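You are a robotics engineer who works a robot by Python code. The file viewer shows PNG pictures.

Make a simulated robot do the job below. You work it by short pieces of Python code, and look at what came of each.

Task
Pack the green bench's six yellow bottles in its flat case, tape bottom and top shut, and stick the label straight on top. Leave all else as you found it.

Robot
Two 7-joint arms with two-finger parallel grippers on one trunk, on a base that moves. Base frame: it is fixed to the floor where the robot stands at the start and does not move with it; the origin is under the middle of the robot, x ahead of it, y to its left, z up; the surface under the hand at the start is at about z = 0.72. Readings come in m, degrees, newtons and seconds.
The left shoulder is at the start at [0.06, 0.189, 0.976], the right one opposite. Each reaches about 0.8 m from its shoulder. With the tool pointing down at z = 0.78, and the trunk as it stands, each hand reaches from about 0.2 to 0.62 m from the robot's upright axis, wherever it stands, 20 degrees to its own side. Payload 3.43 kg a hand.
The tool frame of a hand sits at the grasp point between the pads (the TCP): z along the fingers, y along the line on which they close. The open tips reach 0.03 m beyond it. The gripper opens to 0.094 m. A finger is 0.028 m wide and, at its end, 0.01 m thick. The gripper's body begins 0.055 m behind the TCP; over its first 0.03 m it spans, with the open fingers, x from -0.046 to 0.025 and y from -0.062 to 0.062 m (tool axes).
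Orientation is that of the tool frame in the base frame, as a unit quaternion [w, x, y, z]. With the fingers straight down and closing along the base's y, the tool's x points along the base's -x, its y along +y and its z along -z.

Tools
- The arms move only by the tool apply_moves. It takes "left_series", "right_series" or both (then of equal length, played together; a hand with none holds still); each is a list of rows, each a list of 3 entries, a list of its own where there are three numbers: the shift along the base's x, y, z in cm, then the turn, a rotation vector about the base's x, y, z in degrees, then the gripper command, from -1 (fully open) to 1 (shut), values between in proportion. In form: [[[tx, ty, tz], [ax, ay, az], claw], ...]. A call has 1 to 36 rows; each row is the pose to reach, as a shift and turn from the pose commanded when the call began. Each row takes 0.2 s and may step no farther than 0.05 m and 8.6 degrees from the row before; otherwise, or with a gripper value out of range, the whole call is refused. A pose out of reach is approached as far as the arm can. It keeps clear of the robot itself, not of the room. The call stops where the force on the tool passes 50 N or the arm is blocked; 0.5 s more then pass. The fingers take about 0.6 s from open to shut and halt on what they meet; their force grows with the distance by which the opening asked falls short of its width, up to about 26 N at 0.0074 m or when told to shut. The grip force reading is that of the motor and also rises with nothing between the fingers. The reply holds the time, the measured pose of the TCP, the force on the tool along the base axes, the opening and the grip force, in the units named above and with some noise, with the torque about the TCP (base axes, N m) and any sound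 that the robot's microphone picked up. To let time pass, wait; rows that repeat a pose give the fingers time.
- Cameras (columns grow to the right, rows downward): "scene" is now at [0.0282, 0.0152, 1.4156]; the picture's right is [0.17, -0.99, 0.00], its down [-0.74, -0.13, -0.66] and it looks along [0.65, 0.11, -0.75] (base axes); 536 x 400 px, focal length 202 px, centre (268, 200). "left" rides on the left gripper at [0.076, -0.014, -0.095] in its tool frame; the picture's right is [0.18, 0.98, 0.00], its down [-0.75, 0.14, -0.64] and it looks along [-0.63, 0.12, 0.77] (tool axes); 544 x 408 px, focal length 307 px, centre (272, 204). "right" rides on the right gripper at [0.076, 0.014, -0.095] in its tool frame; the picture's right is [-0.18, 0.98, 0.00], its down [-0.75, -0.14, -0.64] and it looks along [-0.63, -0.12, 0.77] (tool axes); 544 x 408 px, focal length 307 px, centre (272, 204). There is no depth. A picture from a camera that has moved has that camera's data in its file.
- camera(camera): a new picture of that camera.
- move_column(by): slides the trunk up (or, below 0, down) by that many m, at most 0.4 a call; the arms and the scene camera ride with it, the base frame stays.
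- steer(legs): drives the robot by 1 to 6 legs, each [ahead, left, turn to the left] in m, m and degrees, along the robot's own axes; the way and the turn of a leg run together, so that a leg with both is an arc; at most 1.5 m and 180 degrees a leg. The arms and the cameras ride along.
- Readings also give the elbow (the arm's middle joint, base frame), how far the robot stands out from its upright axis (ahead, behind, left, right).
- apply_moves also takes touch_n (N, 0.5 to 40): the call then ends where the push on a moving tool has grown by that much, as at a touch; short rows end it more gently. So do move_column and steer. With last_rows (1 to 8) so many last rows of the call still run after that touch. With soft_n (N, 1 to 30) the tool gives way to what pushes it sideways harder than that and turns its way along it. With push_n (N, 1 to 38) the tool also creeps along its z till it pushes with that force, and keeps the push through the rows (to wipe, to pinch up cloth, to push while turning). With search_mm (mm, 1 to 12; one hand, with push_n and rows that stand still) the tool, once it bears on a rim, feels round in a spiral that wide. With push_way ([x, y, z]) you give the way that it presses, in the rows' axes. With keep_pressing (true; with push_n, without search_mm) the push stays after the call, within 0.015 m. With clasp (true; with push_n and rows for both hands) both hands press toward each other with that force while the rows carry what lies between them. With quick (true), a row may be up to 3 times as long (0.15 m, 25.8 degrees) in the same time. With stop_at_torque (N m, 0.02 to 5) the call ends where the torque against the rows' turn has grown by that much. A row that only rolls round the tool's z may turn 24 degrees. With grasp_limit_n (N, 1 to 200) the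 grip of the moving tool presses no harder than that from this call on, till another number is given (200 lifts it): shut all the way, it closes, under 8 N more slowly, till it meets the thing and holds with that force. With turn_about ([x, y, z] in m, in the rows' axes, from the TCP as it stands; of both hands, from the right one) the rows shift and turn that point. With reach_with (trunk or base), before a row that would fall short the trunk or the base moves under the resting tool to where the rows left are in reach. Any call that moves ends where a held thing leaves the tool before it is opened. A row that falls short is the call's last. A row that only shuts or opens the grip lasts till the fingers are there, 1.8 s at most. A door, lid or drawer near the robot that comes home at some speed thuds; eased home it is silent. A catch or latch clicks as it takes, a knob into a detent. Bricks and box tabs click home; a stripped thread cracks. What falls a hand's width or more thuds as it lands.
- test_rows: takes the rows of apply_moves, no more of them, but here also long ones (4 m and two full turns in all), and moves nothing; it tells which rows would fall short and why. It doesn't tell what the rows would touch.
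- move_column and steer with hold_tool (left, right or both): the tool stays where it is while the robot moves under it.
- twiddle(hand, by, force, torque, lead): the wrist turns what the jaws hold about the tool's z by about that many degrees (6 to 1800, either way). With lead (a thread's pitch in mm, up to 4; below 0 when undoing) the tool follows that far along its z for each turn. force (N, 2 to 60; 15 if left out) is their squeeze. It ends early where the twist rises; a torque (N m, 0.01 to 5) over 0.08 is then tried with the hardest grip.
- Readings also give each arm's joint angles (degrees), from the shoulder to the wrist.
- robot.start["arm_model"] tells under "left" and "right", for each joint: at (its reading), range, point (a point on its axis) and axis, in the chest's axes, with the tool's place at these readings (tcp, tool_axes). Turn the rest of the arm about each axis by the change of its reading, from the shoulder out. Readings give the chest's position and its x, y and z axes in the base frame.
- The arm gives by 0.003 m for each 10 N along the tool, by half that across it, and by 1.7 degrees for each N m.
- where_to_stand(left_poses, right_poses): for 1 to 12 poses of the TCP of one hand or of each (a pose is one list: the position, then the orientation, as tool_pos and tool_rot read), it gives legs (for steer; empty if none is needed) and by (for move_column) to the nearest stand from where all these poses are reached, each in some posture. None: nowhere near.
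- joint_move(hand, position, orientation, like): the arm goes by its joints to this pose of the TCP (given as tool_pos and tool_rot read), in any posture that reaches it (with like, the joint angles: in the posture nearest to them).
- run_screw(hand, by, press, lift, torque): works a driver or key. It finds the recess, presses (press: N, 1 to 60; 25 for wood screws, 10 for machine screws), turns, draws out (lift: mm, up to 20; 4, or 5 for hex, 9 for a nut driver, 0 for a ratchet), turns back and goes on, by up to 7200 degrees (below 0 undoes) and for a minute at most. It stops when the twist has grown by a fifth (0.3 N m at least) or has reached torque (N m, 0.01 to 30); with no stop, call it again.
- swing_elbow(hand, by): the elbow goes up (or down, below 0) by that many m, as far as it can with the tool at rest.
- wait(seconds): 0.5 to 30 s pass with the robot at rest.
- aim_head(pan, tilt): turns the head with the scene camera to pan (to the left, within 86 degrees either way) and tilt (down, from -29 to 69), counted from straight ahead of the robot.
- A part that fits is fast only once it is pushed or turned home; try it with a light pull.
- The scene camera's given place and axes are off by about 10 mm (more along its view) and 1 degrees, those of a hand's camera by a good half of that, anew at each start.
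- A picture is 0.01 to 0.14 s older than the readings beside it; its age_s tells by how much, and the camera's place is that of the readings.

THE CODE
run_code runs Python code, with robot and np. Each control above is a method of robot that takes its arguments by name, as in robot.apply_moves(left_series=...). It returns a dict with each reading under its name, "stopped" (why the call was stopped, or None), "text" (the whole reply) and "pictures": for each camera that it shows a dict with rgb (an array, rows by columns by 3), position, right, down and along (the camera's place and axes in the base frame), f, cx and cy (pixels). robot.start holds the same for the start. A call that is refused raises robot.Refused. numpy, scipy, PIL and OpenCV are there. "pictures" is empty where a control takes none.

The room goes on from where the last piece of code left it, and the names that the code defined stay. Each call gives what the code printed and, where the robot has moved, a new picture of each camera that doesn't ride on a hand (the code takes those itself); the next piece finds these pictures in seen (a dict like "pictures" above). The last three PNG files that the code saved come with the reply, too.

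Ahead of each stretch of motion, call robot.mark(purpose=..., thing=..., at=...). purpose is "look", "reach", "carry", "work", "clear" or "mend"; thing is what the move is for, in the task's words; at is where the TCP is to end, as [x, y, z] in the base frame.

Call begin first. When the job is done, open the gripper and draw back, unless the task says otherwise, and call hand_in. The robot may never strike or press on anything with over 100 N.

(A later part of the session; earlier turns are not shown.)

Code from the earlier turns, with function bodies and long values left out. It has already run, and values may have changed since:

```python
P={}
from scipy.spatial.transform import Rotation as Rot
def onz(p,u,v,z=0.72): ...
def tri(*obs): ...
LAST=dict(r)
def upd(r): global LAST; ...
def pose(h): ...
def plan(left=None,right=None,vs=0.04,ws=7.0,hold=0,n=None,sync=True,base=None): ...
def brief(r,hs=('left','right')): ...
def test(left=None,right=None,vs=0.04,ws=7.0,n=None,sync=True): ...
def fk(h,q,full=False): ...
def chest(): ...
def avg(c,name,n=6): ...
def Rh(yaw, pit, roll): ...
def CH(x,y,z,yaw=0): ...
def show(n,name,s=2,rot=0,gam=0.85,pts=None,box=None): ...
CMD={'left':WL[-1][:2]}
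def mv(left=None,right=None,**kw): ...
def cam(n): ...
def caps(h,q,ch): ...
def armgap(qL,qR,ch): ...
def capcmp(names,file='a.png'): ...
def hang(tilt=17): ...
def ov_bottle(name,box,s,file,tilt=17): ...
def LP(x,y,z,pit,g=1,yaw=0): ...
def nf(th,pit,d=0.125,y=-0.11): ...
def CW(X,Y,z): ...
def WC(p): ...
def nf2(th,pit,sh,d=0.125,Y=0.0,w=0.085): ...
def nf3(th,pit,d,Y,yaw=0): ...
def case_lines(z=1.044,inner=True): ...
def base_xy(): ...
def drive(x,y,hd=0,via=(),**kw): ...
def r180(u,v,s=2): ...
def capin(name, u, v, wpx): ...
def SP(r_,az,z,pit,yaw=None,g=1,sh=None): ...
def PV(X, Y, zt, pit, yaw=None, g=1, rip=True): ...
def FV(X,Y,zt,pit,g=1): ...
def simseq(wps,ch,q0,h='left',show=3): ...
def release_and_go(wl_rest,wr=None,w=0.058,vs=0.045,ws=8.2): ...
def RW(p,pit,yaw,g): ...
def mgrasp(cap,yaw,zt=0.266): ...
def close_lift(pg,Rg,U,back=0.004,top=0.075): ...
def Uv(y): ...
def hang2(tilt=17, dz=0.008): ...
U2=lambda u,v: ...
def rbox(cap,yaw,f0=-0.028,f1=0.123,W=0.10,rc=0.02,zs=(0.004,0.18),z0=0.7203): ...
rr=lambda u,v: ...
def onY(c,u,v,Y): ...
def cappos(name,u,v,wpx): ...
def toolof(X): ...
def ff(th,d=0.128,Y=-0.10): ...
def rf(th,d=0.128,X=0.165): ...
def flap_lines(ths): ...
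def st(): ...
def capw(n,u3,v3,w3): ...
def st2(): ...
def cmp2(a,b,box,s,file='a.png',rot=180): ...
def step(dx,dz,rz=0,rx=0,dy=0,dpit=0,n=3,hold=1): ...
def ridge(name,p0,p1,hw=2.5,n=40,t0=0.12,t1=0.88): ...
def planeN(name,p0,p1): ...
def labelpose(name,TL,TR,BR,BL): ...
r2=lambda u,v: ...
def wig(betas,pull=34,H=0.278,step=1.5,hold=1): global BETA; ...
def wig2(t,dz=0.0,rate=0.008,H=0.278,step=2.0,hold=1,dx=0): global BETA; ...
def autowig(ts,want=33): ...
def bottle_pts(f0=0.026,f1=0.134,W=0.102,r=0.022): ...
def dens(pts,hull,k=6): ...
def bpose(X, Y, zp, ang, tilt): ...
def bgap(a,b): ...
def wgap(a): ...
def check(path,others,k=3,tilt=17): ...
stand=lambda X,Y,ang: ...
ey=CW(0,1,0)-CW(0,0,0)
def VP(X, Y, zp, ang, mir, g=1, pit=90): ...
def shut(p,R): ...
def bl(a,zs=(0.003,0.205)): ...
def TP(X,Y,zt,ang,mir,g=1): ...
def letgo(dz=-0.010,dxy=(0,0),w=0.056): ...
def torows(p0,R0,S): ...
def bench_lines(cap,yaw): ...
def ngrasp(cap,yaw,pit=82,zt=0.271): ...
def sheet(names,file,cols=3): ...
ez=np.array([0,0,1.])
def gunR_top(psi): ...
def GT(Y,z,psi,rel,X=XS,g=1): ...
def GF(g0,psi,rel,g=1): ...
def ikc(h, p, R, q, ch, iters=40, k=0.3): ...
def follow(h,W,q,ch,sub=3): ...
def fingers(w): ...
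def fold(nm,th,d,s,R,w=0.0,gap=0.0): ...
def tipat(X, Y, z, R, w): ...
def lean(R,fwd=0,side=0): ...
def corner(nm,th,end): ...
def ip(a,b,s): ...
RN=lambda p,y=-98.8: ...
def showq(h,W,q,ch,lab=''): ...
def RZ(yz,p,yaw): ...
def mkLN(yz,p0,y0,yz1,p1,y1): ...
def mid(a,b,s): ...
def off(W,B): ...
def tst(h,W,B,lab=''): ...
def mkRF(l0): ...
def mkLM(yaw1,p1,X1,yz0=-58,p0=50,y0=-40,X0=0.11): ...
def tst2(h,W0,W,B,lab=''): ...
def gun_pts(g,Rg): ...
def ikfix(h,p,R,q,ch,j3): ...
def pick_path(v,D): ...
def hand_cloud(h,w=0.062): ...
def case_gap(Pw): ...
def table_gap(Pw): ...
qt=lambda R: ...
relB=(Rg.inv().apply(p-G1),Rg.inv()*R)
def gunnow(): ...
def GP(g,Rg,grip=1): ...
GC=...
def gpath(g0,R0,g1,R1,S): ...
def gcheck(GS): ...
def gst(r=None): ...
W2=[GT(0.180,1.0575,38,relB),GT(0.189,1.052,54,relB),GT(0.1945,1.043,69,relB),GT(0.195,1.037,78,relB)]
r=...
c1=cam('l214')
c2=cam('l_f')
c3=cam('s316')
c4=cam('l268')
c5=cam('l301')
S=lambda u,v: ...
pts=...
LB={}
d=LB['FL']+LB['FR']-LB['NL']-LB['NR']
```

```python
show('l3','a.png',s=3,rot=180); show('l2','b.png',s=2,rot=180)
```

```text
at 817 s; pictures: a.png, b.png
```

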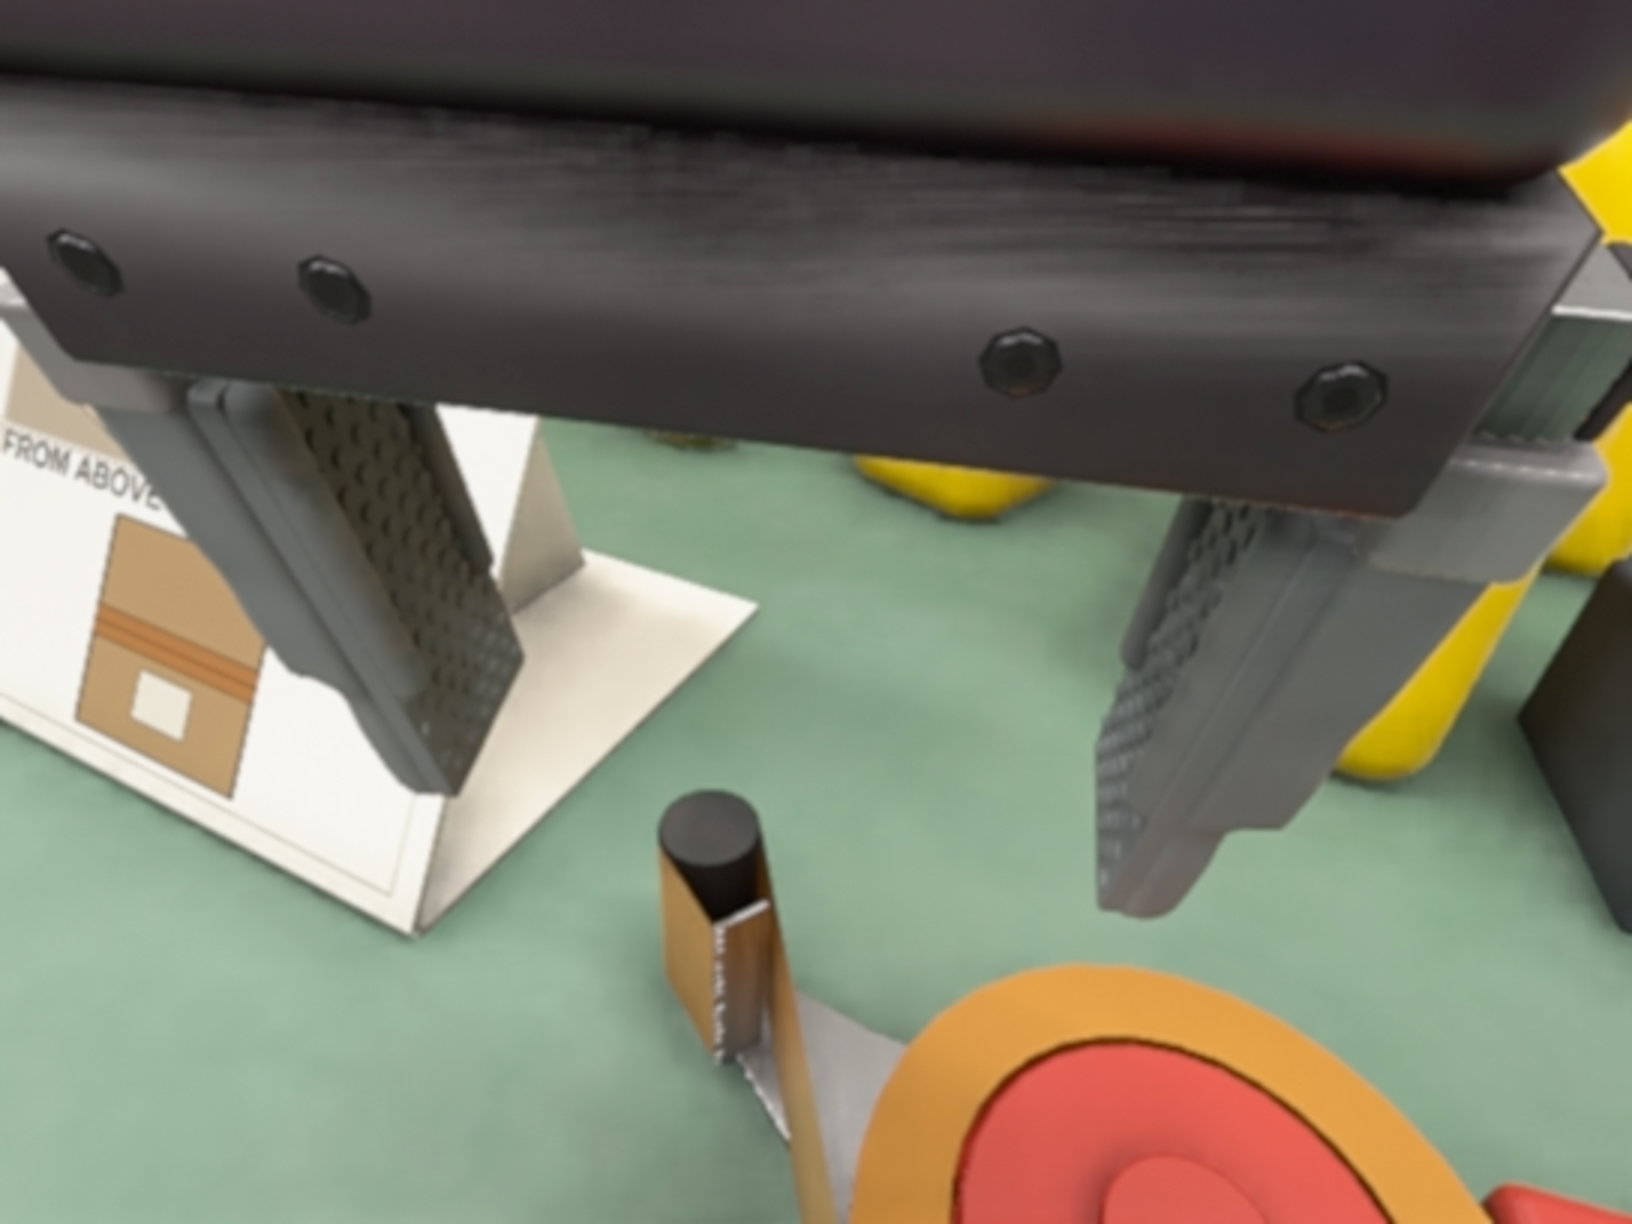

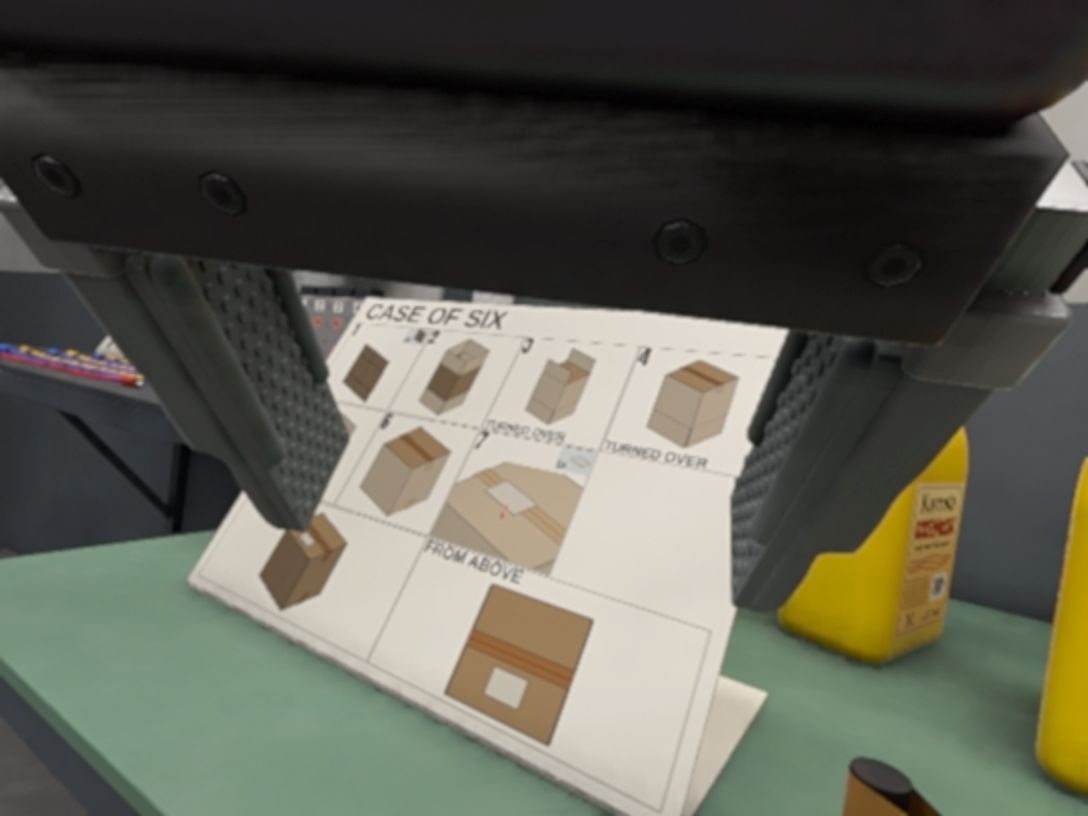

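```python
def box_gap(Pw,lo,hi): 
    d=np.maximum(np.maximum(np.array(lo)-Pw,Pw-np.array(hi)),0); return np.linalg.norm(d,axis=1)
def room_gap(h,q,ch):
    out={}
    for a,b,r_ in caps(h,q,ch)[:4]:
        S=np.array([a+(b-a)*s for s in np.linspace(0,1,9)]); Q=np.array([WC(p) for p in S])
        for k,v in dict(case=box_gap(Q,[0,-0.177,0.72],[0.332,0.181,1.048]).min(),stand=box_gap(S,[0.434,0.732,0.72],[0.56,1.15,0.985]).min(),bench=box_gap(S,[0.29,-0.4,0.68],[1.1,1.29,0.7203]).min()).items(): out[k]=round(min(out.get(k,9),float(v-r_)),3)
    return out
LY=6.9; UL=Uv(LY); VL=np.cross(ez,UL); NLc=np.array([0.568,0.403,0.793])
tipL=NLc+UL*0.010-VL*0.022
for roll in (90,-90):
    R=Rh(LY-90,0,roll); p=tipL-R.apply([0,0,0.03]); print('roll',roll,'camera side',R.apply([1,0,0]).round(2))
    for B in [(0.12,0.40,1.2),(0.12,0.46,1.2),(0.12,0.40,1.12)]:
        ch=CH(*B)
        for j3 in (0,20,40):
            best=min((ikfix('left',p,R,[0,70,j3,80,-90,-90,j7],ch,j3) for j7 in (-100,0,100)),key=lambda o:o[1]+1e-6*abs(o[0][6]))
            print('  ',B,best[0].round(),round(best[1],4),room_gap('left',best[0],ch))
G0=np.array([0.4613,0.6573,0.749])
def home(psi,dz=0):
    c_=G0+Rot.from_euler('z',99.8,degrees=True).apply([-0.135,0.04,0]); Rg=Rot.from_euler('z',psi,degrees=True); return c_-Rg.apply([-0.135,0.04,0])+[0,0,dz],Rg
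for psi in (99.8,90):
    w=GP(*home(psi))
    for B in [(0.12,0.40,1.2),(0.12,0.46,1.2),(0.12,0.54,1.2)]:
        ch=CH(*B)
        for j3 in (0,25):
            q,e=ikfix('right',w[0],w[1],[-10,70,j3,80,-90,-60,150],ch,j3); print(psi,B,q.round(),round(e,4),room_gap('right',q,ch))
```

```text
roll 90 camera side [ 0.99  0.12 -0.  ]
   (0.12, 0.4, 1.2) [  4. 112.   0.  55. -87. -89. -77.] 0.0 {'case': 0.341, 'stand': 0.059, 'bench': 0.025}
   (0.12, 0.4, 1.2) [  4. 104.  20.  39. -87. -89. -74.] 0.0 {'case': 0.34, 'stand': 0.06, 'bench': 0.025}
   (0.12, 0.4, 1.2) [  4. 102.  40.  13. -87. -89. -65.] 0.0001 {'case': 0.339, 'stand': 0.062, 'bench': 0.025}
   (0.12, 0.46, 1.2) [ -5. 112.   0.  55. -78. -87. -78.] 0.0 {'case': 0.358, 'stand': 0.052, 'bench': 0.025}
   (0.12, 0.46, 1.2) [ -5. 104.  20.  39. -79. -87. -74.] 0.0 {'case': 0.359, 'stand': 0.051, 'bench': 0.025}
   (0.12, 0.46, 1.2) [ -5. 102.  40.  13. -79. -85. -65.] 0.0001 {'case': 0.363, 'stand': 0.046, 'bench': 0.025}
   (0.12, 0.4, 1.12) [  4.  95.   0.  80. -87. -90. -84.] 0.0 {'case': 0.341, 'stand': 0.058, 'bench': 0.025}
   (0.12, 0.4, 1.12) [  4.  86.  20.  66. -87. -90. -82.] 0.0 {'case': 0.342, 'stand': 0.058, 'bench': 0.025}
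   (0.12, 0.4, 1.12) [  4.  78.  40.  49. -87. -89. -77.] 0.0 {'case': 0.341, 'stand': 0.059, 'bench': 0.025}
roll -90 camera side [-0.99 -0.12 -0.  ]
   (0.12, 0.4, 1.2) [  4. 112.   0.  55. -87. -89. 103.] 0.0 {'case': 0.341, 'stand': 0.059, 'bench': 0.025}
   (0.12, 0.4, 1.2) [  4. 104.  20.  39. -87. -89. 106.] 0.0 {'case': 0.34, 'stand': 0.06, 'bench': 0.025}
   (0.12, 0.4, 1.2) [  4. 102.  40.  13. -87. -89. 115.] 0.0001 {'case': 0.339, 'stand': 0.062, 'bench': 0.025}
   (0.12, 0.46, 1.2) [ -5. 112.   0.  55. -78. -87. 102.] 0.0 {'case': 0.358, 'stand': 0.052, 'bench': 0.025}
   (0.12, 0.46, 1.2) [ -5. 104.  20.  39. -79. -87. 106.] 0.0 {'case': 0.359, 'stand': 0.05, 'bench': 0.025}
   (0.12, 0.46, 1.2) [ -5. 102.  40.  13. -79. -85. 115.] 0.0001 {'case': 0.363, 'stand': 0.046, 'bench': 0.025}
   (0.12, 0.4, 1.12) [  4.  95.   0.  80. -87. -90.  96.] 0.0 {'case': 0.341, 'stand': 0.058, 'bench': 0.025}
   (0.12, 0.4, 1.12) [  4.  86.  20.  66. -87. -90.  98.] 0.0 {'case': 0.342, 'stand': 0.058, 'bench': 0.025}
   (0.12, 0.4, 1.12) [  4.  78.  40.  49. -87. -89. 103.] 0.0 {'case': 0.341, 'stand': 0.059, 'bench': 0.025}
99.8 (0.12, 0.4, 1.2) [-18.  88.   0.  98. -75. -45. 171.] 0.0 {'case': 0.07, 'stand': 0.366, 'bench': 0.136}
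99.8 (0.12, 0.4, 1.2) [-18.  76.  25.  82. -78. -45. 175.] 0.0 {'case': 0.069, 'stand': 0.37, 'bench': 0.136}
99.8 (0.12, 0.46, 1.2) [ -8.  88.   0. 101. -83. -45. 167.] 0.0 {'case': 0.07, 'stand': 0.368, 'bench': 0.136}
99.8 (0.12, 0.46, 1.2) [ -8.  76.  25.  85. -86. -44. 171.] 0.0001 {'case': 0.069, 'stand': 0.37, 'bench': 0.136}
99.8 (0.12, 0.54, 1.2) [  7.  88.   0. 101. -97. -42. 167.] 0.0002 {'case': 0.064, 'stand': 0.372, 'bench': 0.136}
99.8 (0.12, 0.54, 1.2) [   7.   76.   25.   85. -101.  -43.  171.] 0.0 {'case': 0.064, 'stand': 0.372, 'bench': 0.136}
90 (0.12, 0.4, 1.2) [-20.  88.   0. 105. -59. -50. 163.] 0.0 {'case': 0.06, 'stand': 0.361, 'bench': 0.136}
90 (0.12, 0.4, 1.2) [-20.  76.  25.  90. -61. -49. 167.] 0.0 {'case': 0.06, 'stand': 0.365, 'bench': 0.136}
90 (0.12, 0.46, 1.2) [ -8.  89.   0. 108. -67. -49. 158.] 0.0 {'case': 0.06, 'stand': 0.368, 'bench': 0.136}
90 (0.12, 0.46, 1.2) [ -8.  76.  25.  93. -69. -48. 162.] 0.0001 {'case': 0.06, 'stand': 0.37, 'bench': 0.136}
90 (0.12, 0.54, 1.2) [  9.  89.   0. 108. -82. -44. 156.] 0.0 {'case': 0.053, 'stand': 0.376, 'bench': 0.136}
90 (0.12, 0.54, 1.2) [  9.  76.  25.  92. -85. -44. 161.] 0.0 {'case': 0.054, 'stand': 0.376, 'bench': 0.136}
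at 817 s; pictures: none, as the robot has not moved
```

```python
CMD.clear(); pL,RL=pose('left')
WR=[GT(0.199,0.979,68,relB),GT(0.222,0.982,57,relB),GT(0.27,1.02,48,relB)]
WL=[(pL+[0,-0.01,0.03],RL,-1),(pL+[0,-0.02,0.06],Rh(5,84,0),-1),(pL+[0,-0.03,0.11],Rh(5,80,0),-1)]
t=test(left=WL,right=WR,vs=0.02)
if 'every row' in t['text']:
    robot.mark(purpose='work',thing='tape gun: cut the tape',at=list(WR[-1][0].round(3)))
    r=mv(left=WL,right=WR,vs=0.02,ws=4.5,quiet=True); gst()
avg('scene','s320',6); show('s320','a.png',s=7,box=(290,140,420,260))
ch=chest(); q0=np.array(LAST['right_joint angles'])
def jcheck(h,q0,q1,ch,gun=False,n=9):
    for s in np.linspace(0,1,n):
        q=q0*(1-s)+q1*s; t_,R=fk(h,q); p=ch[1]@t_+ch[0]; Rw=Rot.from_matrix(ch[1]@R); Ph=p+Rw.apply(hand_cloud(h,0.03)); o='hand case %.3f zmin %.3f'%(case_gap(Ph),Ph[:,2].min())
        if gun:
            Rg=Rw*relB[1].inv(); g=p-Rg.apply(relB[0]); Pg=g+Rg.apply(GC); o+=' | gun %s case %.3f zmin %.3f'%(g.round(3),case_gap(Pg),Pg[:,2].min())
        oth='left' if h=='right' else 'right'; qo=LAST[oth+'_joint angles']
        print(p.round(3),o,room_gap(h,q,ch),'arms %.3f'%(armgap(qo,q,ch) if h=='right' else armgap(q,qo,ch))[0])
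gh,Rh_=home(97,0.33); gh=gh+[-0.008,0,0]; wpre=GP(gh,Rh_)
q1,e=ikfix('right',wpre[0],wpre[1],[-18,60,15,100,105,45,-9],ch,15); print(q0,q1.round(),e); jcheck('right',q0,q1,ch,True)
```

```text
7 rows: every row is in reach
t 820.0 None roller [0.1652 0.2602 1.0233] psi 49.2 F [-0.6 -0.1 -3.9] T [0.3  0.04 0.  ] w 0.0265 | left Fz 0.1 [-44.5, 54.4, 14.6, 87.0, 101.2, -64.8, -85.1]
[-44.5  54.4  14.6  87.  101.2 -64.8 -85.1] [-19.  54.  15. 115. 106.  45.  -6.] 1.8650485912240134e-06
[0.617 0.386 1.18 ] hand case 0.215 zmin 1.141 | gun [0.605 0.255 1.023] case 0.068 zmin 1.011 {'case': 0.342, 'stand': 0.314, 'bench': 0.506} arms 0.137
[0.607 0.379 1.134] hand case 0.179 zmin 1.093 | gun [0.577 0.293 0.95 ] case 0.072 zmin 0.935 {'case': 0.316, 'stand': 0.325, 'bench': 0.498} arms 0.152
[0.588 0.377 1.095] hand case 0.164 zmin 1.055 | gun [0.538 0.345 0.899] case 0.083 zmin 0.881 {'case': 0.291, 'stand': 0.338, 'bench': 0.49} arms 0.167
[0.564 0.382 1.065] hand case 0.165 zmin 1.029 | gun [0.497 0.406 0.873] case 0.104 zmin 0.851 {'case': 0.266, 'stand': 0.353, 'bench': 0.484} arms 0.180
[0.536 0.391 1.046] hand case 0.146 zmin 1.013 | gun [0.46  0.472 0.875] case 0.135 zmin 0.848 {'case': 0.243, 'stand': 0.37, 'bench': 0.478} arms 0.192
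[0.508 0.405 1.039] hand case 0.135 zmin 1.006 | gun [0.435 0.537 0.901] case 0.156 zmin 0.872 {'case': 0.221, 'stand': 0.387, 'bench': 0.474} arms 0.203
[0.483 0.421 1.044] hand case 0.137 zmin 1.008 | gun [0.426 0.592 0.948] case 0.148 zmin 0.917 {'case': 0.202, 'stand': 0.406, 'bench': 0.47} arms 0.210
[0.464 0.438 1.061] hand case 0.146 zmin 1.025 | gun [0.435 0.634 1.009] case 0.151 zmin 0.978 {'case': 0.184, 'stand': 0.424, 'bench': 0.468} arms 0.217
[0.452 0.452 1.088] hand case 0.163 zmin 1.056 | gun [0.46  0.656 1.079] case 0.161 zmin 1.050 {'case': 0.17, 'stand': 0.442, 'bench': 0.466} arms 0.223
at 820 s; pictures: scene, a.png
```

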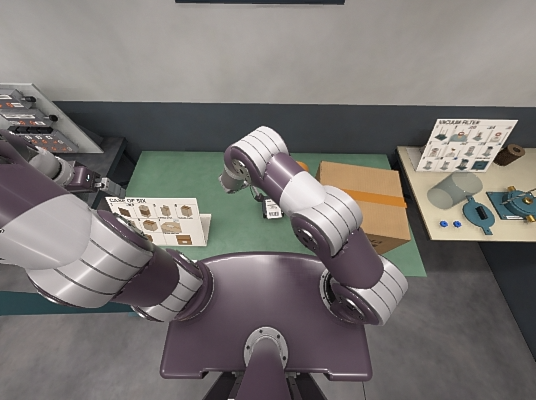

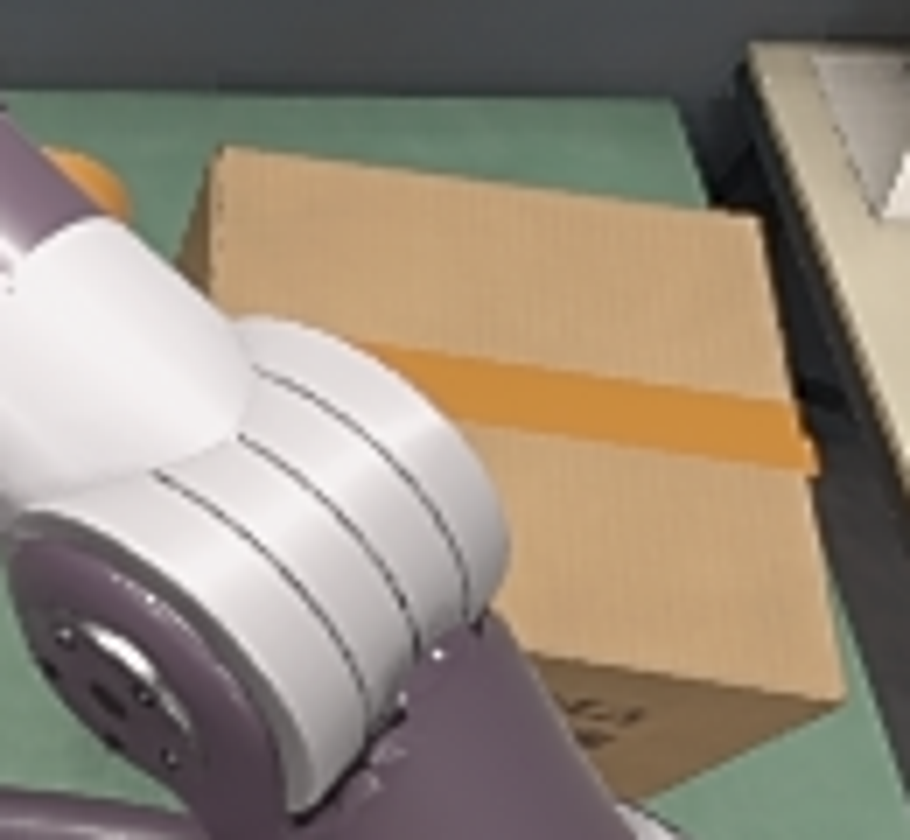

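```python
print(LAST['text']); avg('right','r320',2); show('r320','a.png',s=2); avg('left','l320',2); show('l320','b.png',s=2,rot=180)
```

```text
t: 820.0
left_tool_pos: [0.4171, 0.8673, 1.3244]
left_tool_rot: [0.087, -0.043, 0.995, 0.001]
left_ft_force: [0.4, -1.0, 0.1]
left_wrist_torque: [0.02, -0.06, 0.02]
left_gripper_width: 0.0941
left_gripper_force: 0.0
left_joint angles: [54.3, 8.7, 13.3, 110.1, 11.6, 42.1, -57.3]
left_elbow: [0.2466, 0.681, 1.6821]
right_tool_pos: [0.618, 0.3851, 1.1804]
right_tool_rot: [0.322, -0.101, 0.849, -0.407]
right_ft_force: [-0.6, 0.0, -3.9]
right_wrist_torque: [0.3, -0.01, 0.0]
right_gripper_width: 0.0265
right_gripper_force: 25.4
right_joint angles: [-44.5, 54.4, 14.6, 87.0, 101.2, -64.8, -85.1]
right_elbow: [0.3849, 0.4094, 1.5079]
left joints allow a turn about the tool's z of: [110.0, -230.0]
right joints allow a turn about the tool's z of: [270.0, -80.0]
trunk travel left (down, up): [-0.964, 0.026]
robot x, y, heading: [0.12, 0.3967, -0.2]
stands out: [0.53, 0.262, 0.532, 0.279]
chest position: [0.1208, 0.4018, 1.3903]
chest axes: [[1.0, -0.0025, -0.0015], [0.0025, 1.0, -0.0016], [0.0015, 0.0016, 1.0]]
head pan, tilt: [0.1, 62.1]
stops so far: 1, the hardest at 66 N
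at 820 s; pictures: a.png, b.png
```

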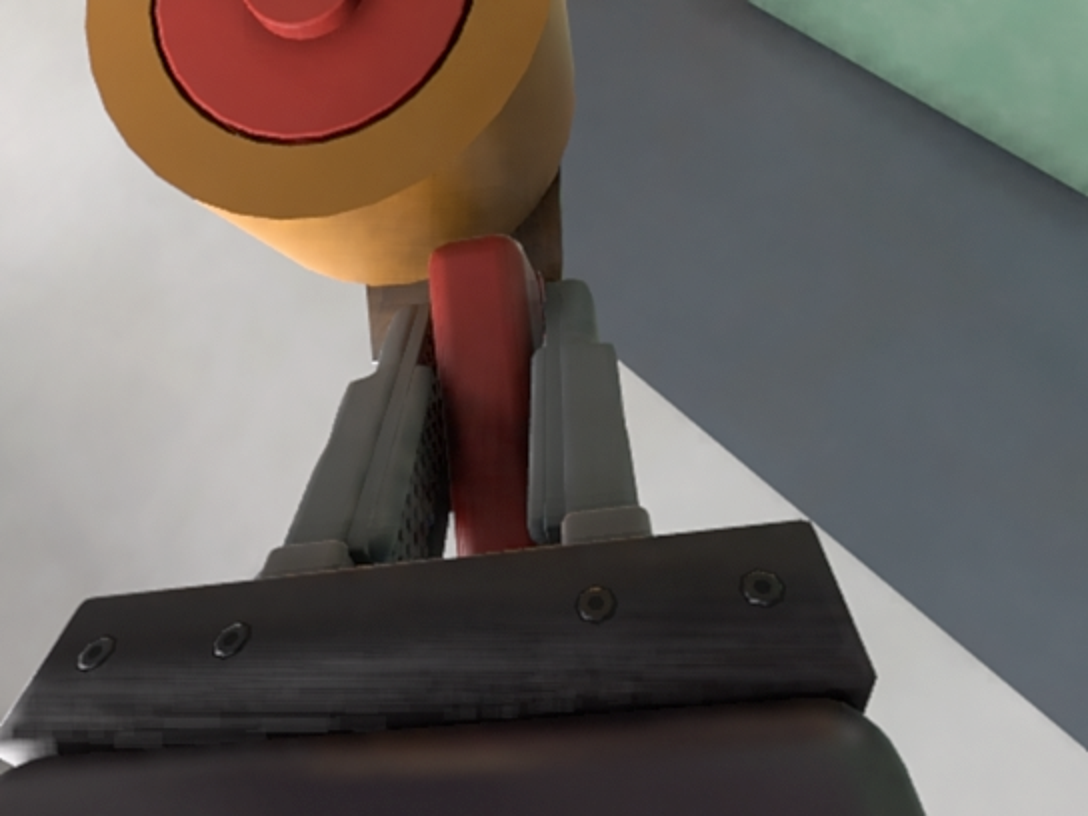

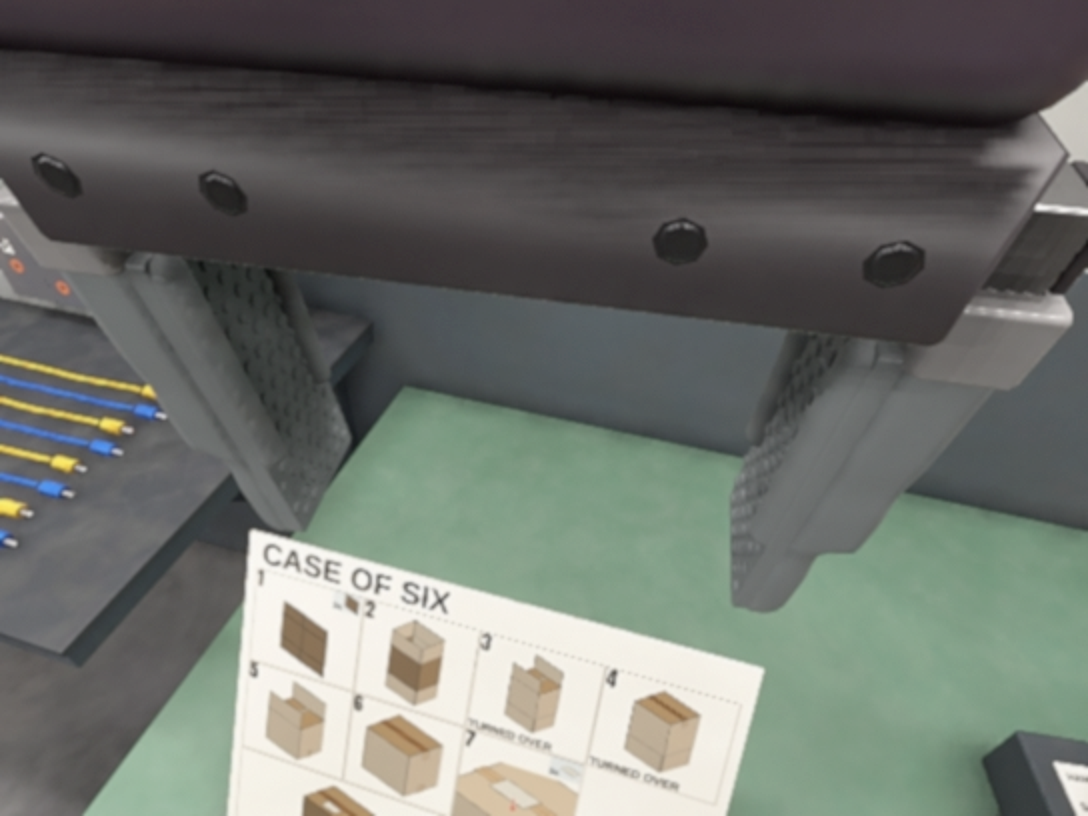

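```python
ghome,Rhome=home(98); ghome=ghome+[-0.008,0,0]
robot.mark(purpose='carry',thing='tape gun',at=list(GP(ghome,Rhome)[0].round(3)))
r=upd(robot.joint_move(hand='right',position=[float(v) for v in wpre[0]],orientation=qt(wpre[1]),like=[float(v) for v in q1])); CMD.clear(); brief(r,['right'])
avg('scene','s321',6); show('s321','a.png',s=5,box=(190,130,420,280),pts=gun_pts(*gunnow())); avg('right','r321',2); show('r321','b.png',s=2,pts=gun_pts(*gunnow()))
```

```text
Traceback (most recent call last):
  File "code352", line 3, in <module>
    r=upd(robot.joint_move(hand='right',position=[float(v) for v in wpre[0]],orientation=qt(wpre[1]),like=[float(v) for v in q1])); CMD.clear(); brief(r,['right'])
          ~~~~~~~~~~~~~~~~^^^^^^^^^^^^^^^^^^^^^^^^^^^^^^^^^^^^^^^^^^^^^^^^^^^^^^^^^^^^^^^^^^^^^^^^^^^^^^^^^^^^^^^^^^^^^^^^^^^^^^^
Refused: it found no way there; nothing moved
at 820 s; pictures: scene
```

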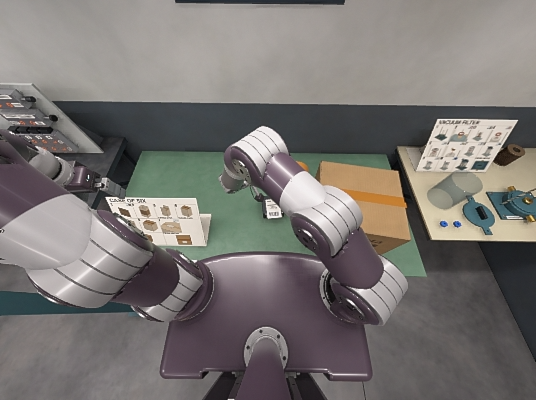

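```python
g0,R0_=gunnow()
def fkpath(h,q0,q1,ch,S,dz):
    W=[]
    for s in S:
        t_,R=fk(h,q0*(1-s)+q1*s); W.append((ch[1]@t_+ch[0]+[0,0,dz*np.sin(np.pi*s)],Rot.from_matrix(ch[1]@R),1))
    return W
fin=[(GP(ghome,Rhome)[0]+[0,0,0.2],GP(ghome,Rhome)[1],1)]
cands={'fk':fkpath('right',q0,q1,ch,np.linspace(0,1,9)[1:],0.0),'fk+':fkpath('right',q0,q1,ch,np.linspace(0,1,9)[1:],0.04),
       'slerp':[mid(pose('right')+(1,),wpre,s) for s in np.linspace(0,1,9)[1:]]}
for k,W in cands.items(): print(k); t=test(right=W+fin+[GP(ghome,Rhome)])
```

```text
fk
29 rows: right hand would fall short: row 29 (row 29: the arm would meet the robot's body; short by 0.024 m and 0.0 degrees; the last pose is in reach with the trunk moved by -0.05 m; with reach_with the robot looks for a place from which the rows are in reach)
fk+
29 rows: right hand would fall short: row 13, 14, 15, 16, 17, 18, 19, 20, 21, 22, 23, 24, 25, 26, 27, 29 (row 13: joint 5 at its end (1 is at the shoulder); short by 0.013 m and 8.0 degrees; the last pose is in reach with the trunk moved by -0.05 m; with reach_with the robot looks for a place from which the rows are in reach)
slerp
29 rows: right hand would fall short: row 12, 13, 14, 15, 16, 17, 18, 19, 20, 21, 22, 23, 24, 25, 26, 27, 28, 29 (row 12: joint 5 at its end (1 is at the shoulder); short by 0.013 m and 10.0 degrees; the last pose is in reach with the trunk moved by -0.05 m; with reach_with the robot looks for a place from which the rows are in reach)
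at 820 s; pictures: scene
```

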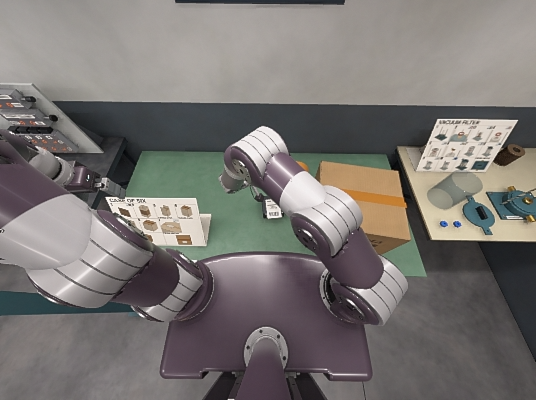

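```python
for dz in (0.28,0.25):
    w_=GP(ghome+[0,0,dz],Rhome); q1,e=ikfix('right',w_[0],w_[1],[-18,60,15,100,105,45,-9],ch,15); print(dz,q1.round(),e); jcheck('right',q0,q1,ch,True,n=8)
```

```text
0.28 [-19.  64.  15. 108. 107.  46.  -9.] 0.00010738560668908808
[0.617 0.386 1.18 ] hand case 0.215 zmin 1.141 | gun [0.605 0.255 1.023] case 0.068 zmin 1.011 {'case': 0.342, 'stand': 0.314, 'bench': 0.506} arms 0.137
[0.605 0.378 1.12 ] hand case 0.173 zmin 1.079 | gun [0.57  0.299 0.934] case 0.071 zmin 0.919 {'case': 0.309, 'stand': 0.321, 'bench': 0.489} arms 0.154
[0.581 0.378 1.069] hand case 0.163 zmin 1.030 | gun [0.522 0.359 0.874] case 0.086 zmin 0.855 {'case': 0.275, 'stand': 0.331, 'bench': 0.473} arms 0.170
[0.551 0.385 1.032] hand case 0.150 zmin 0.997 | gun [0.474 0.431 0.848] case 0.115 zmin 0.824 {'case': 0.243, 'stand': 0.345, 'bench': 0.459} arms 0.185
[0.518 0.399 1.011] hand case 0.131 zmin 0.978 | gun [0.436 0.507 0.857] case 0.154 zmin 0.829 {'case': 0.211, 'stand': 0.361, 'bench': 0.446} arms 0.197
[0.489 0.417 1.005] hand case 0.127 zmin 0.969 | gun [0.42  0.575 0.896] case 0.150 zmin 0.865 {'case': 0.182, 'stand': 0.38, 'bench': 0.435} arms 0.206
[0.466 0.436 1.014] hand case 0.133 zmin 0.978 | gun [0.427 0.628 0.956] case 0.151 zmin 0.925 {'case': 0.155, 'stand': 0.399, 'bench': 0.425} arms 0.214
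[0.453 0.452 1.038] hand case 0.129 zmin 1.006 | gun [0.458 0.657 1.029] case 0.161 zmin 1.000 {'case': 0.13, 'stand': 0.418, 'bench': 0.416} arms 0.221
0.25 [-19.  69.  15. 103. 108.  46. -11.] 0.00017428516581796292
[0.617 0.386 1.18 ] hand case 0.215 zmin 1.141 | gun [0.605 0.255 1.023] case 0.068 zmin 1.011 {'case': 0.342, 'stand': 0.314, 'bench': 0.506} arms 0.137
[0.605 0.379 1.115] hand case 0.172 zmin 1.074 | gun [0.57  0.299 0.93 ] case 0.070 zmin 0.914 {'case': 0.306, 'stand': 0.317, 'bench': 0.485} arms 0.154
[0.581 0.378 1.06 ] hand case 0.163 zmin 1.021 | gun [0.521 0.359 0.866] case 0.086 zmin 0.846 {'case': 0.271, 'stand': 0.324, 'bench': 0.464} arms 0.170
[0.55  0.385 1.019] hand case 0.147 zmin 0.984 | gun [0.471 0.431 0.836] case 0.115 zmin 0.811 {'case': 0.236, 'stand': 0.336, 'bench': 0.446} arms 0.184
[0.518 0.399 0.993] hand case 0.131 zmin 0.960 | gun [0.434 0.506 0.84 ] case 0.154 zmin 0.812 {'case': 0.201, 'stand': 0.351, 'bench': 0.429} arms 0.196
[0.488 0.417 0.983] hand case 0.126 zmin 0.947 | gun [0.417 0.575 0.874] case 0.150 zmin 0.844 {'case': 0.168, 'stand': 0.369, 'bench': 0.413} arms 0.204
[0.465 0.436 0.989] hand case 0.133 zmin 0.953 | gun [0.426 0.628 0.931] case 0.151 zmin 0.900 {'case': 0.137, 'stand': 0.387, 'bench': 0.399} arms 0.213
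[0.453 0.452 1.008] hand case 0.108 zmin 0.976 | gun [0.458 0.657 0.999] case 0.161 zmin 0.970 {'case': 0.108, 'stand': 0.406, 'bench': 0.386} arms 0.220
at 820 s; pictures: none, as the robot has not moved
```

```python
w_=GP(ghome+[0,0,0.28],Rhome); q1,e=ikfix('right',w_[0],w_[1],[-18,60,15,100,105,45,-9],ch,15)
try:
    r=upd(robot.joint_move(hand='right',position=[float(v) for v in w_[0]],orientation=qt(w_[1]),like=[float(v) for v in q1])); CMD.clear(); brief(r,['right'])
except robot.Refused as e_: print('refused',e_)
avg('scene','s321',6); show('s321','a.png',s=5,box=(190,130,420,280),pts=gun_pts(*gunnow())); avg('right','r321',2); show('r321','b.png',s=2,pts=gun_pts(*gunnow()))
```

```text
refused it found no way there; nothing moved
at 820 s; pictures: scene, a.png, b.png
```

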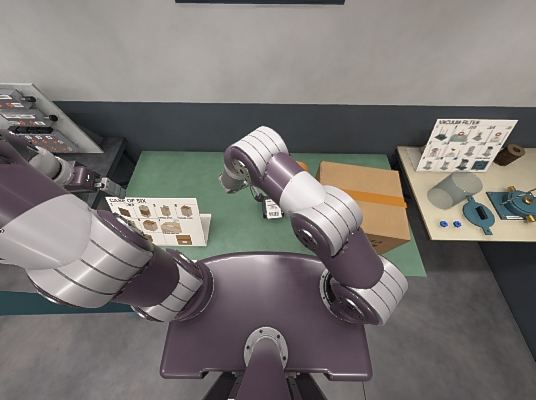

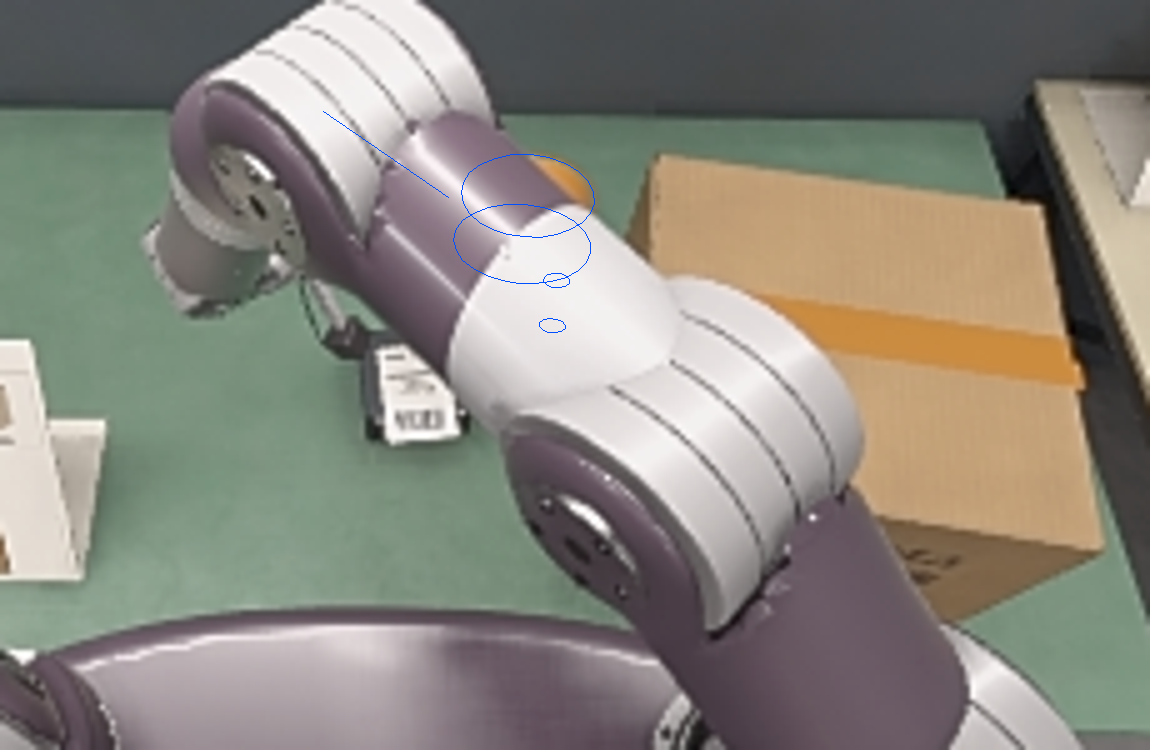

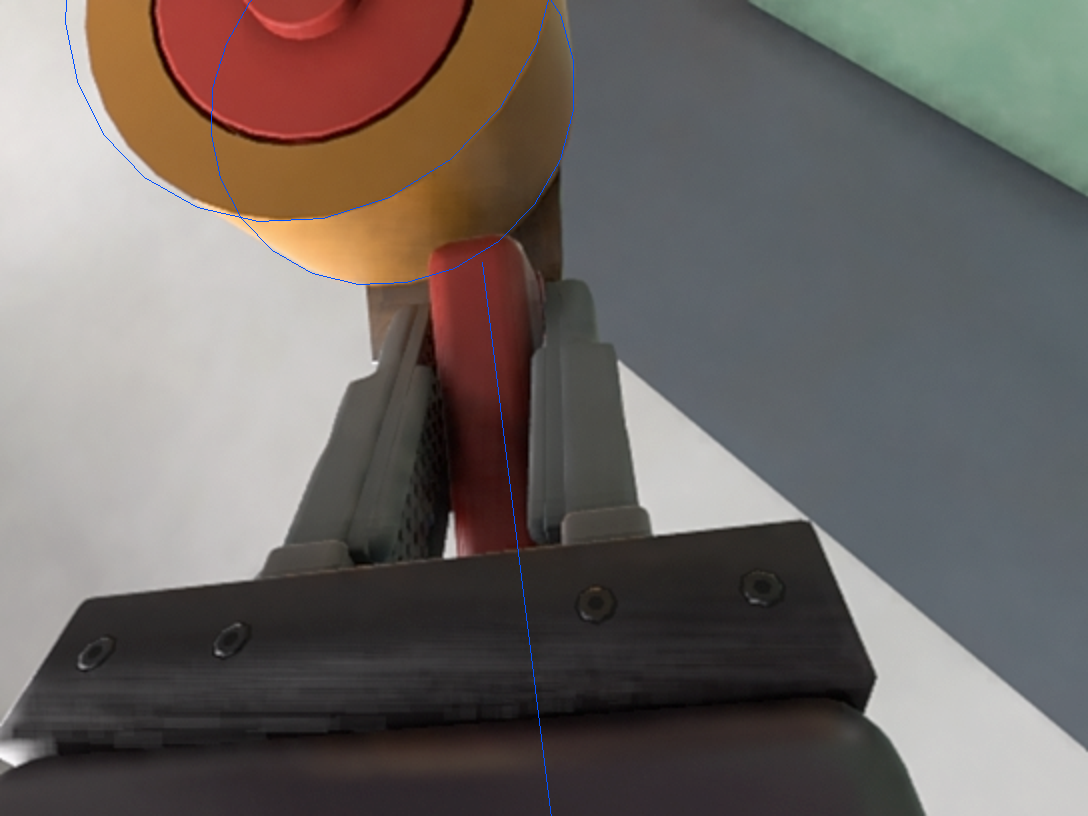

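```python
for psi in (98,92):
    gh,Rh_=home(psi); gh=gh+[-0.008,0,0]; w_=GP(gh+[0,0,0.33],Rh_)
    q1,e=ikfix('right',w_[0],w_[1],[-18,60,15,100,-75,-45,165],ch,12); print(psi,q1.round(),e)
    if psi==92: jcheck('right',q0,q1,ch,True,n=9)
    W=fkpath('right',q0,q1,ch,np.linspace(0,1,9)[1:],0.0)
    for cz in (1.2,1.12):
        rows=plan(right=W+off([GP(gh+[0,0,0.1],Rh_),GP(gh,Rh_)],(0.12,0.3967,cz)),n=36); print('  ',cz,robot.test_rows(**rows)['text'][:200])
```

```text
98 [-19.  56.  12. 116. -75. -45. 175.] 8.005137437204567e-06
   1.2 every row is in reach
   1.12 right hand would fall short: row 32, 33 (row 32: joint 3, 7 at its end (1 is at the shoulder); short by 0.013 m and 1.0 degrees; another posture of the arm reaches the last pose; with reach_with the r
92 [-20.  56.  12. 120. -65. -47. 169.] 5.546823890594194e-05
[0.617 0.386 1.18 ] hand case 0.215 zmin 1.141 | gun [0.605 0.255 1.023] case 0.068 zmin 1.011 {'case': 0.342, 'stand': 0.314, 'bench': 0.506} arms 0.137
[0.655 0.391 1.187] hand case 0.224 zmin 1.119 | gun [0.705 0.309 1.006] case 0.111 zmin 0.987 {'case': 0.315, 'stand': 0.325, 'bench': 0.497} arms 0.152
[0.677 0.408 1.184] hand case 0.231 zmin 1.112 | gun [0.766 0.4   1.   ] case 0.154 zmin 0.979 {'case': 0.288, 'stand': 0.338, 'bench': 0.488} arms 0.166
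[0.681 0.43  1.172] hand case 0.229 zmin 1.109 | gun [0.771 0.504 1.004] case 0.211 zmin 0.984 {'case': 0.262, 'stand': 0.353, 'bench': 0.481} arms 0.179
[0.664 0.452 1.153] hand case 0.224 zmin 1.115 | gun [0.727 0.594 1.02 ] case 0.265 zmin 1.005 {'case': 0.238, 'stand': 0.37, 'bench': 0.476} arms 0.191
[0.629 0.468 1.13 ] hand case 0.204 zmin 1.090 | gun [0.658 0.652 1.045] case 0.239 zmin 0.995 {'case': 0.216, 'stand': 0.388, 'bench': 0.471} arms 0.201
[0.578 0.474 1.109] hand case 0.192 zmin 1.068 | gun [0.587 0.675 1.071] case 0.213 zmin 0.996 {'case': 0.197, 'stand': 0.407, 'bench': 0.468} arms 0.208
[0.515 0.469 1.094] hand case 0.178 zmin 1.054 | gun [0.527 0.673 1.086] case 0.190 zmin 1.016 {'case': 0.181, 'stand': 0.425, 'bench': 0.467} arms 0.215
[0.446 0.451 1.088] hand case 0.160 zmin 1.056 | gun [0.472 0.654 1.079] case 0.159 zmin 1.050 {'case': 0.168, 'stand': 0.444, 'bench': 0.466} arms 0.222
   1.2 every row is in reach
   1.12 every row is in reach
at 820 s; pictures: scene
```

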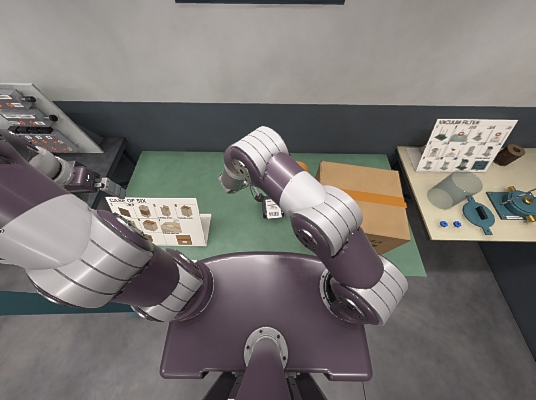

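```python
ghome,Rhome=home(93); ghome=ghome+[-0.015,0,0]; w_=GP(ghome+[0,0,0.31],Rhome)
q1,e=ikfix('right',w_[0],w_[1],[-18,60,15,100,-75,-45,165],ch,12)
W=fkpath('right',q0,q1,ch,np.linspace(0,1,9)[1:-1],0.0)+[w_]
t=test(right=W)
robot.mark(purpose='carry',thing='tape gun',at=list(GP(ghome,Rhome)[0].round(3)))
if 'every row' in t['text']:
    CMD.clear(); r=mv(right=W,vs=0.035,ws=7,quiet=True); brief(r,['right'])
avg('scene','s322',6); show('s322','a.png',s=5,box=(190,130,420,280),pts=gun_pts(*gunnow())); avg('right','r322',2); show('r322','b.png',s=2,pts=gun_pts(*gunnow()))
```

```text
30 rows: every row is in reach
t 826.7 stopped: None
right pos [0.4402 0.4514 1.0676] z [-0.039  0.687 -0.726] y [ 0.999  0.05  -0.006] F [-0.5, 0.0, -4.6] T [-0.36, -0.1, -0.03] w 0.0265 gf 26.3 q [-20.4, 48.8, 31.1, 106.7, -66.5, -45.8, 171.5]
  | right joints allow a turn about the tool's z of: [0.0, -360.0]
  | robot x, y, heading: [0.12, 0.3967, -0.2]
  | chest position: [0.1207, 0.4015, 1.3903]
  | heard: snap
  | stops so far: 1, the hardest at 66 N
at 827 s; pictures: scene, a.png, b.png
```

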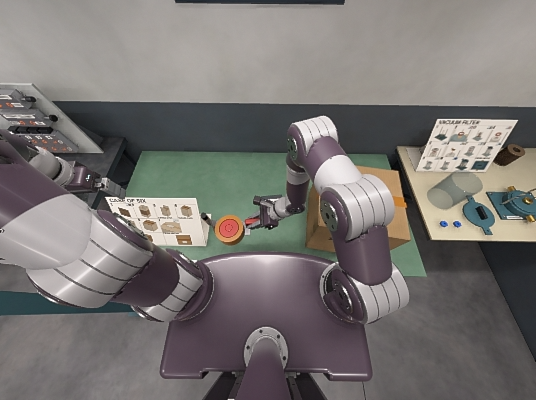

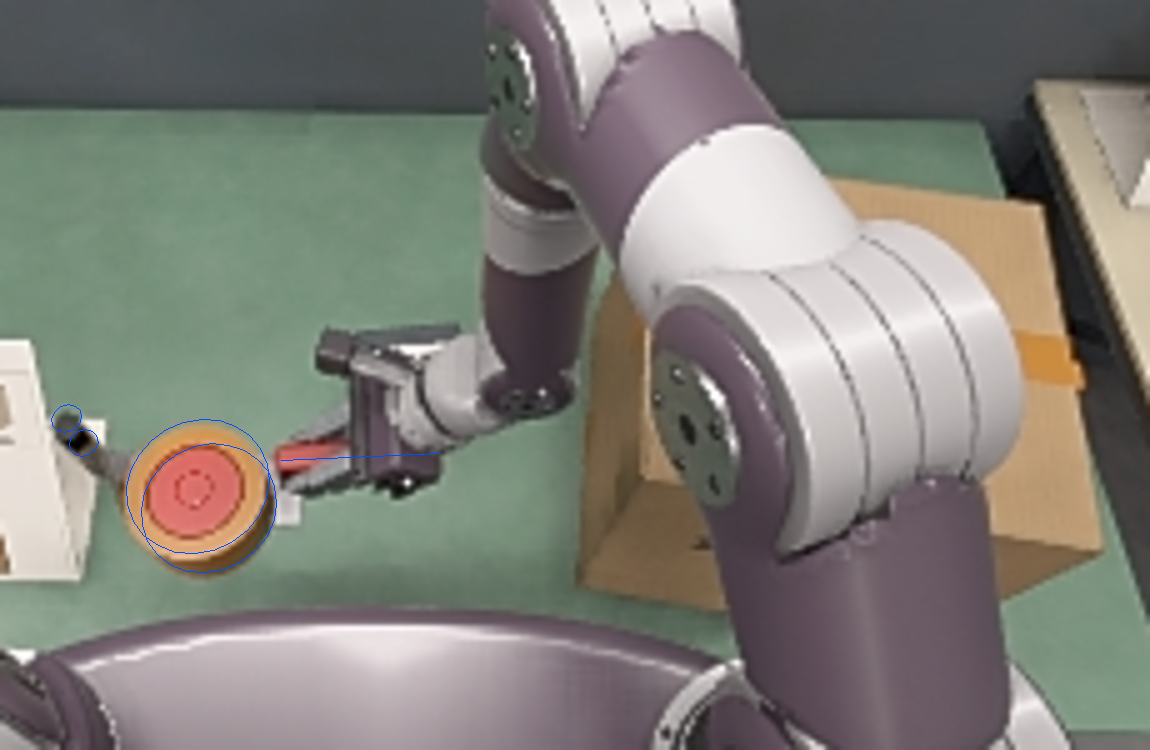

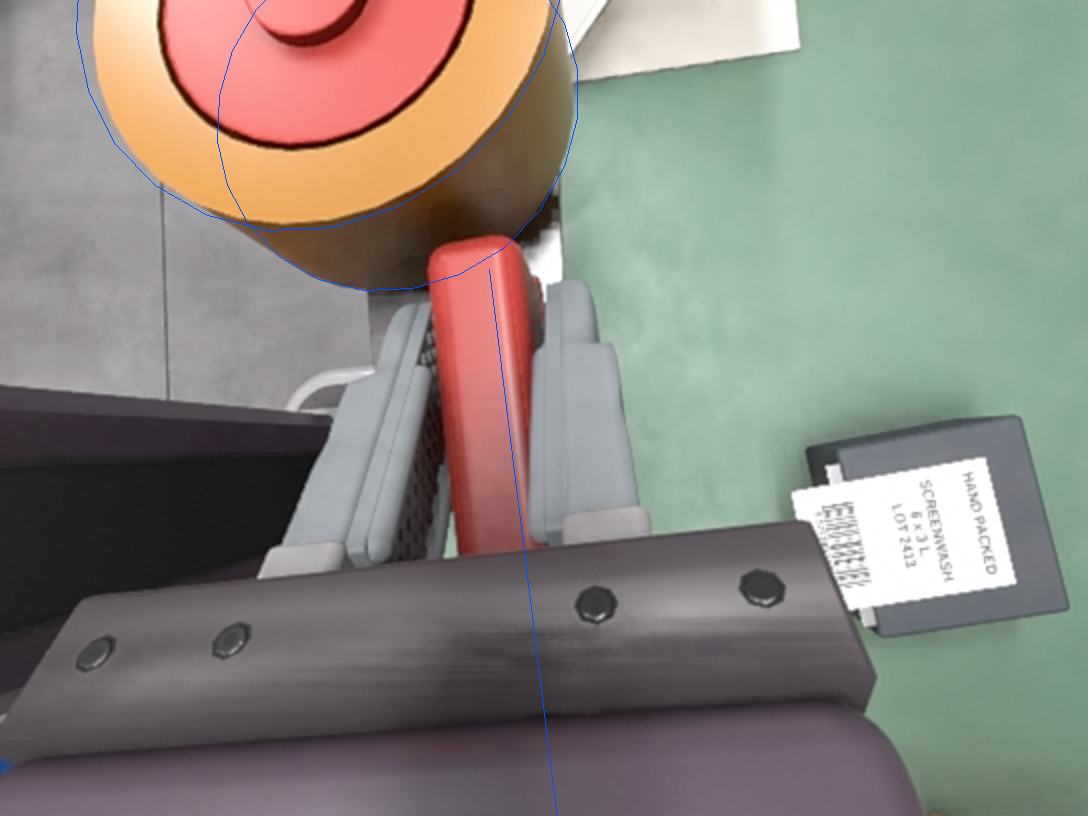

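```python
def tail_box(Y,z0,z1): 
    Q=[CW(0.142,Y,z0),CW(0.19,Y,z0),CW(0.19,Y,z1),CW(0.142,Y,z1)]; return [[Q[i],Q[(i+1)%4]] for i in range(4)]
avg('scene','s323',12)
show('s323','a.png',s=20,gam=0.7,box=(298,178,334,226)); show('s323','b.png',s=20,gam=0.7,box=(298,178,334,226),pts=tail_box(0.1805,1.044,0.99)+tail_box(0.1805,0.72,0.77))
```

```text
at 827 s; pictures: a.png, b.png
```

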